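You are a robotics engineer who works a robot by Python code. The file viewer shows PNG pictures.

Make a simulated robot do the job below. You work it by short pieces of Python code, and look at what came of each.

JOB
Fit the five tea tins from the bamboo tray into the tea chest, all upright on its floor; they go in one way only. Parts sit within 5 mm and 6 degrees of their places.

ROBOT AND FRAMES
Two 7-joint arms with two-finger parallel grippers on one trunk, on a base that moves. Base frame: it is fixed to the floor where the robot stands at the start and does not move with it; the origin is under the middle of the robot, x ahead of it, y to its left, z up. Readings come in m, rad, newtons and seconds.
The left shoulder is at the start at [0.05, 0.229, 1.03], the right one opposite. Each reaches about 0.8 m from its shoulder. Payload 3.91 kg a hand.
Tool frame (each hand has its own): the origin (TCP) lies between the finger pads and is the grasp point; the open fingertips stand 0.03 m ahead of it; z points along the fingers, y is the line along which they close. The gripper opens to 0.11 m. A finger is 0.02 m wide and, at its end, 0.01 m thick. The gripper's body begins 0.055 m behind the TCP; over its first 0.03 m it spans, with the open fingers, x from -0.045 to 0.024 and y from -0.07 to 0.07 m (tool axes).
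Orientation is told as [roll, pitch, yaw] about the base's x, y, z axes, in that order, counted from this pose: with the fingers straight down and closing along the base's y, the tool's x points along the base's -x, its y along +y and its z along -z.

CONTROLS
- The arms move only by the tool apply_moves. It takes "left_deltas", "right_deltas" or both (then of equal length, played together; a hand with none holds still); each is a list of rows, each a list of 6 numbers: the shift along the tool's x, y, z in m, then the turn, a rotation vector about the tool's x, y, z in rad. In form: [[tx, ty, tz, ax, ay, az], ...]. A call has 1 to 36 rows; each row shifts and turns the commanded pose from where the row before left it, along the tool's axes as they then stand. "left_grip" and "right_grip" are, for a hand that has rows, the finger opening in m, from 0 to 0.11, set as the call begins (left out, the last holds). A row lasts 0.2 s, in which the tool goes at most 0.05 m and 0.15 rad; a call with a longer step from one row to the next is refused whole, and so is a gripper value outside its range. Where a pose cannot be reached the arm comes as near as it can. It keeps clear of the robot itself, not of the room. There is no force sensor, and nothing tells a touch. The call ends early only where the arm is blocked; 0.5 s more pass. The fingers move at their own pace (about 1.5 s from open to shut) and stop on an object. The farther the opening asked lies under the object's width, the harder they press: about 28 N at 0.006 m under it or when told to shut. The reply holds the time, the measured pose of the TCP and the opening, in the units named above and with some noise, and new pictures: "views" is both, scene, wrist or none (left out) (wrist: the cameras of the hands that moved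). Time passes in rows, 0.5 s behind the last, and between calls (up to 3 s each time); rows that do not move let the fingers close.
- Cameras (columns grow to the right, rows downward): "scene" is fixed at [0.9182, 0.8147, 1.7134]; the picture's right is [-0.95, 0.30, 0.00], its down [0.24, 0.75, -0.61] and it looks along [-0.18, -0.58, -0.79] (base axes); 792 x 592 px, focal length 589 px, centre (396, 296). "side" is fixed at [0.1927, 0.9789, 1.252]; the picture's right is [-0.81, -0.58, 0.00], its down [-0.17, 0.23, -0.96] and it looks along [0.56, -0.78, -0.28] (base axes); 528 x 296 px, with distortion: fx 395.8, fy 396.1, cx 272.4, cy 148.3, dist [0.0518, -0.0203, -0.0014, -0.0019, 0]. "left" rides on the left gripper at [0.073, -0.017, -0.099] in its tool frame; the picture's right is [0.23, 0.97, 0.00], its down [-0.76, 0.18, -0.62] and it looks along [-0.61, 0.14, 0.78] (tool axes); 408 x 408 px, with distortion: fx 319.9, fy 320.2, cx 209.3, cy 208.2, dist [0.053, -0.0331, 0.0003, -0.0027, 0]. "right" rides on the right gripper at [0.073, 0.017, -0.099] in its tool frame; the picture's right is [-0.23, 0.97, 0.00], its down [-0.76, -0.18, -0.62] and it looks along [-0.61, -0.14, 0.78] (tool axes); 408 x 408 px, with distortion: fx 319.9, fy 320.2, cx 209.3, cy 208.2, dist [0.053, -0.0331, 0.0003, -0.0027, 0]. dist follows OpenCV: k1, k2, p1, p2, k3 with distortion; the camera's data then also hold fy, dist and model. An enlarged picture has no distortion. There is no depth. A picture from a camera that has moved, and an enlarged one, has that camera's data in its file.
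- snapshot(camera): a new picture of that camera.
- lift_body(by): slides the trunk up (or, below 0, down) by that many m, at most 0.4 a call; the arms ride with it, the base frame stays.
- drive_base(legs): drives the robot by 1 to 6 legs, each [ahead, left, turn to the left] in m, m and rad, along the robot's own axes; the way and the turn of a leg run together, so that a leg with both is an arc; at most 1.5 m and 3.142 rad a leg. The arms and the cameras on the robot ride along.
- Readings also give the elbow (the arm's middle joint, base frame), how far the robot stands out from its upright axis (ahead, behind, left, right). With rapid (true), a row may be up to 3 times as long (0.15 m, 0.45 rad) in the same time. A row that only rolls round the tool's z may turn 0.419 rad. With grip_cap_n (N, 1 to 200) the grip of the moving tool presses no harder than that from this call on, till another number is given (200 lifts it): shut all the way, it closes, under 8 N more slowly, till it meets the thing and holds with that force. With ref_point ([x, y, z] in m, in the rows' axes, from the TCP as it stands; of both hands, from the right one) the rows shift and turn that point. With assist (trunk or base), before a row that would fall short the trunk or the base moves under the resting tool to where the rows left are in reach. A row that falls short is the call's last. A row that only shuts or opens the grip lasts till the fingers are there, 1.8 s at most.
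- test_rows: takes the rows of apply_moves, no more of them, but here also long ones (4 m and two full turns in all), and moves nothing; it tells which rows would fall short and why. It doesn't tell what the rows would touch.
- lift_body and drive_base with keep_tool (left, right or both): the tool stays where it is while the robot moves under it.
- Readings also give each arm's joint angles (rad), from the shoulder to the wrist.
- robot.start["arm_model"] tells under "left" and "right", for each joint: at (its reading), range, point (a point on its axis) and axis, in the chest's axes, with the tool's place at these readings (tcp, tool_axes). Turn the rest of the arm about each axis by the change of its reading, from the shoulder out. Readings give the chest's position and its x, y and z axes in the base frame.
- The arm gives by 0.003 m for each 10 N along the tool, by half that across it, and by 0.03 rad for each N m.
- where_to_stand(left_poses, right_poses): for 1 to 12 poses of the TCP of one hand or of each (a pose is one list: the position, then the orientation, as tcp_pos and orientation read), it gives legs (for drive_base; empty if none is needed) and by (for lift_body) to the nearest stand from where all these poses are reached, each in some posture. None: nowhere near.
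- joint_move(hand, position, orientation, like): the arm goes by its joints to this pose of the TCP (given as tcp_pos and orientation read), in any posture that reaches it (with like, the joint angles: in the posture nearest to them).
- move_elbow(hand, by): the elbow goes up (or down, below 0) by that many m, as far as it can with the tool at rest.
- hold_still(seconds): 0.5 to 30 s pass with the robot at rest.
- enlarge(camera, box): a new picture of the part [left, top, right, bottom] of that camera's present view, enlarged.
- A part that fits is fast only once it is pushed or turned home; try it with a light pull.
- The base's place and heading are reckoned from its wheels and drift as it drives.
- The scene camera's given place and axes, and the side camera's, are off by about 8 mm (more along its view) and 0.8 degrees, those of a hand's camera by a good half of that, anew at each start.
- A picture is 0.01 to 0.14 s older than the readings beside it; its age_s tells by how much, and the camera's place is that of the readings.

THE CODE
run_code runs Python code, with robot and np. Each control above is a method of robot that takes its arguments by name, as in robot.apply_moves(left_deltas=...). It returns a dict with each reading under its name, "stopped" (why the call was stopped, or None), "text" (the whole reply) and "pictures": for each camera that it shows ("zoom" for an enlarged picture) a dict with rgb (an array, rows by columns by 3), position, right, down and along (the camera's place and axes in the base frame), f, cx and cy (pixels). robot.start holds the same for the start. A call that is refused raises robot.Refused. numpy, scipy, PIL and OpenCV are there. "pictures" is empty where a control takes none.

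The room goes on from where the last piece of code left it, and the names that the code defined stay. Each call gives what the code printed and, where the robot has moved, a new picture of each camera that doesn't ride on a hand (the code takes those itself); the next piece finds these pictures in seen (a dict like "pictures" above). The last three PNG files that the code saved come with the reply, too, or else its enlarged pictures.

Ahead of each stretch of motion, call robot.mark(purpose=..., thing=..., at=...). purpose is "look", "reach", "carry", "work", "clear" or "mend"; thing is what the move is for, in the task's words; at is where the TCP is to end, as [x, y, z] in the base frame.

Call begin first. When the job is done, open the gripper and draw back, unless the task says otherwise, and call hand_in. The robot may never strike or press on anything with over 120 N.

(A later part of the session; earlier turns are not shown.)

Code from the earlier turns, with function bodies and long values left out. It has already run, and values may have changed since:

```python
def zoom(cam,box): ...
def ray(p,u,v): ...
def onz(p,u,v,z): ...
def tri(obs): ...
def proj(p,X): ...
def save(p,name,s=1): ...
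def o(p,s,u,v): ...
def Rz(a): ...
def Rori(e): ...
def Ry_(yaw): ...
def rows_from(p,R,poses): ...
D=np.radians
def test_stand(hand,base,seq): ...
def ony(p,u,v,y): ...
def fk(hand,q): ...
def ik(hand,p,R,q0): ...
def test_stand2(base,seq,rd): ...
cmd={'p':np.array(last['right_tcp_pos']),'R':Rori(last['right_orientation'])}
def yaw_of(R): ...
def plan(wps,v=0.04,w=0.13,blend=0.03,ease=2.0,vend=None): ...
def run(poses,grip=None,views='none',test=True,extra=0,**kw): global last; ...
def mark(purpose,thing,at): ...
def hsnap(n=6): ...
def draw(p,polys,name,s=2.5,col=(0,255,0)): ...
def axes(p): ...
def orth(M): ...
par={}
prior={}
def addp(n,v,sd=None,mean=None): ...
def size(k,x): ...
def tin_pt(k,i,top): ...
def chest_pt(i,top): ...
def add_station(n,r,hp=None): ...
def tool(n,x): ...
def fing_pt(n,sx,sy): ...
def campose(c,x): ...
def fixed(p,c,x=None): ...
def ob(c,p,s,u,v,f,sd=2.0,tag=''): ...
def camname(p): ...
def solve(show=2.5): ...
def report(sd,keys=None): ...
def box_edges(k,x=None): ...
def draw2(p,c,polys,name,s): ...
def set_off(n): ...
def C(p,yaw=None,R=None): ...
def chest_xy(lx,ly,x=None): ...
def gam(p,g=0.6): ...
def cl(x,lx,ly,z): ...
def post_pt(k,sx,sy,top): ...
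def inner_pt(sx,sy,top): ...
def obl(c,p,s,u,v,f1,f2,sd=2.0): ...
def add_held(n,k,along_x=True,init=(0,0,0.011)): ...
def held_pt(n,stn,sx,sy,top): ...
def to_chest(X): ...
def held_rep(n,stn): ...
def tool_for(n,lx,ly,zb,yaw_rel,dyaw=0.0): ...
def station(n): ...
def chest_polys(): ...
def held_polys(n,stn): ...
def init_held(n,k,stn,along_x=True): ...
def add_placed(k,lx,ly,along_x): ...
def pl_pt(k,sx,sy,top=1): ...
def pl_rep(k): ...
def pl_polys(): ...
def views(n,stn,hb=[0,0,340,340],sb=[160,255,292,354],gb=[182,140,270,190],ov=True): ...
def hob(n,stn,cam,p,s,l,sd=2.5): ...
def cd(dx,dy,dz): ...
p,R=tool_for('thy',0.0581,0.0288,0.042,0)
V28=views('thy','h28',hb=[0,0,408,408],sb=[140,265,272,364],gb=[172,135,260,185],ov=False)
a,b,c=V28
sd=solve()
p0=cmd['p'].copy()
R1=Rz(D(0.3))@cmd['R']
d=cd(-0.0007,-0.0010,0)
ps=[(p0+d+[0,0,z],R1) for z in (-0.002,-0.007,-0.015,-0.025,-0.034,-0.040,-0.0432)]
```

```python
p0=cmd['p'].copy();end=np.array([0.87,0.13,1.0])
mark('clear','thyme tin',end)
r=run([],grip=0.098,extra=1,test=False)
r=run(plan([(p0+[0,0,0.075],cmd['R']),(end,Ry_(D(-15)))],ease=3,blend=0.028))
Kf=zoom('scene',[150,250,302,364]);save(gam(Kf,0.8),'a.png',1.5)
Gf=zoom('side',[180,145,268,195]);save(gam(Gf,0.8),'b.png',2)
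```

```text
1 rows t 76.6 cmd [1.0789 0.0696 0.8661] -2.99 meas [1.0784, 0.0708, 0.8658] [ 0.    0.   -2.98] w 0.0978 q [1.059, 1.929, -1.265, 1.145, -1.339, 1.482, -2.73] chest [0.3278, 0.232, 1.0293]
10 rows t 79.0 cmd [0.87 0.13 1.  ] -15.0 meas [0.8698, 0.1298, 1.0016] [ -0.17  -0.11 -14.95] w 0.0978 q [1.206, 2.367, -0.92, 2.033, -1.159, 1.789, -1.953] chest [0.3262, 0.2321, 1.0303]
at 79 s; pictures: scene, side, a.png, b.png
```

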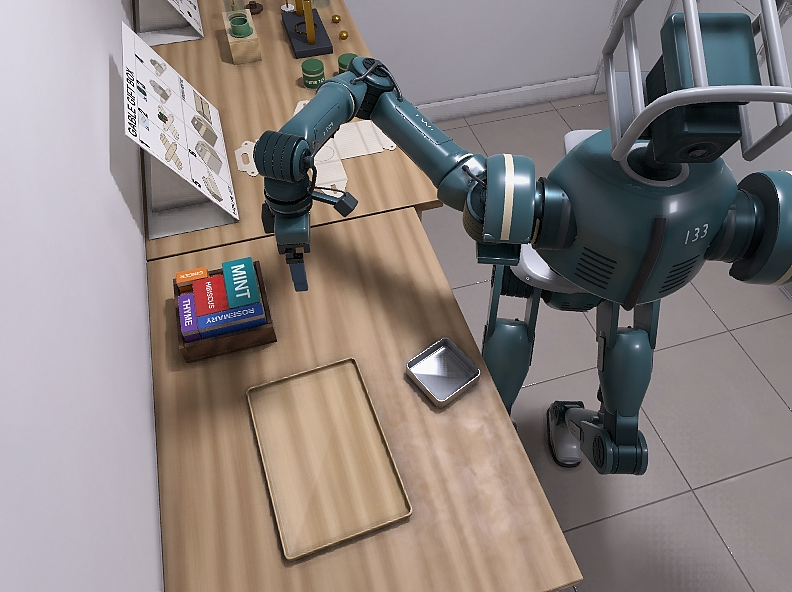

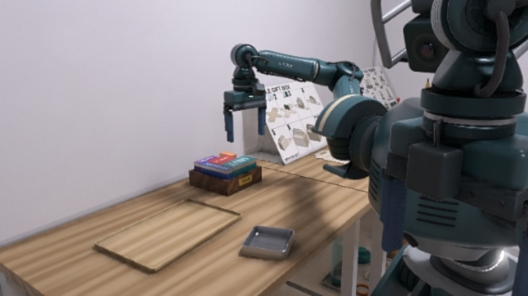

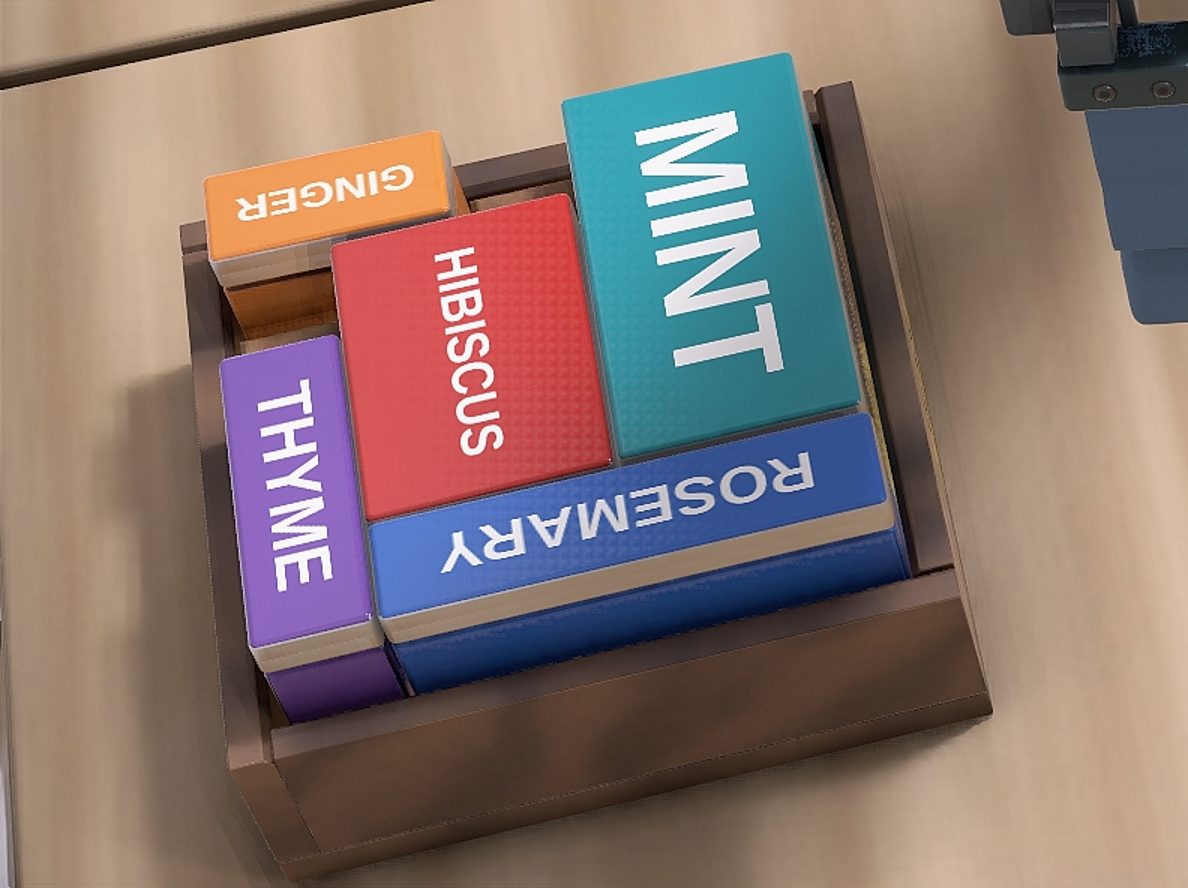

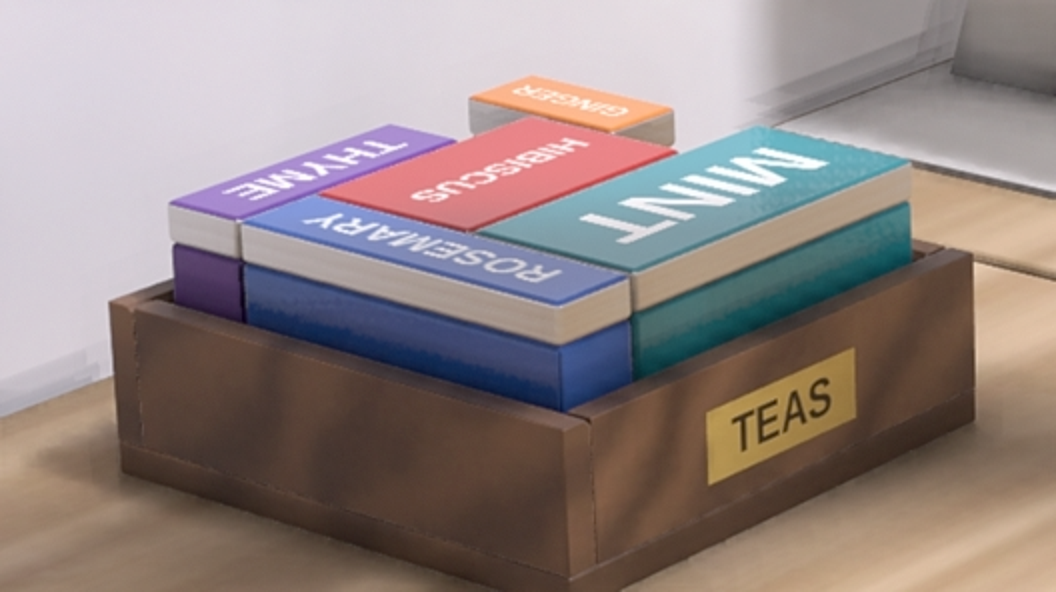

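```python
Kc=fixed(Kf,'scene');Gc=fixed(Gf,'side')
chk={'thy':[((219,358),(391,124)),((251,650),(168,204)),((373,620),(239,222))],
'ros':[((370,523),(313,195)),((380,619),(243,223)),((889,502),(558,306)),((869,411),(630,274))],
'min':[((561,101),(756,125)),((791,51),(910,160)),((862,404),(635,272))],
'hib':[((331,243),(535,116)),((571,192),(679,151)),((613,463),(470,231)),((367,522),(318,193))],
'gin':[((203,178),(532,75)),((439,129),(674,108)),((451,213),(614,131)),((212,262),(469,98))]}
for k,l in chk.items():
    Q=to_chest([tri([(Kc,a[0]/1.5,a[1]/1.5),(Gc,b[0]/2,b[1]/2)])[0] for a,b in l])*1000
    print(k,Q.round(1).tolist())
print('tin height',par['h']*1000)
```

```text
thy [[70.7, -13.6, 66.3], [69.8, 71.8, 65.9], [43.0, 71.3, 65.9]]
ros [[41.2, 45.4, 67.0], [41.5, 71.5, 65.9], [-72.8, 72.5, 66.7], [-72.6, 45.6, 67.3]]
min [[-15.1, -71.1, 66.6], [-71.2, -70.7, 67.0], [-71.3, 42.4, 66.6]]
hib [[42.5, -42.1, 66.2], [-14.0, -40.3, 67.1], [-13.9, 43.1, 66.6], [41.6, 43.9, 66.7]]
gin [[70.4, -70.9, 66.5], [14.4, -70.0, 66.7], [14.1, -43.5, 66.4], [70.2, -44.2, 66.2]]
tin height [66.25745717]
at 79 s; pictures: none, as the robot has not moved
```

Request:
hand_in()

```text
Handed in.
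```

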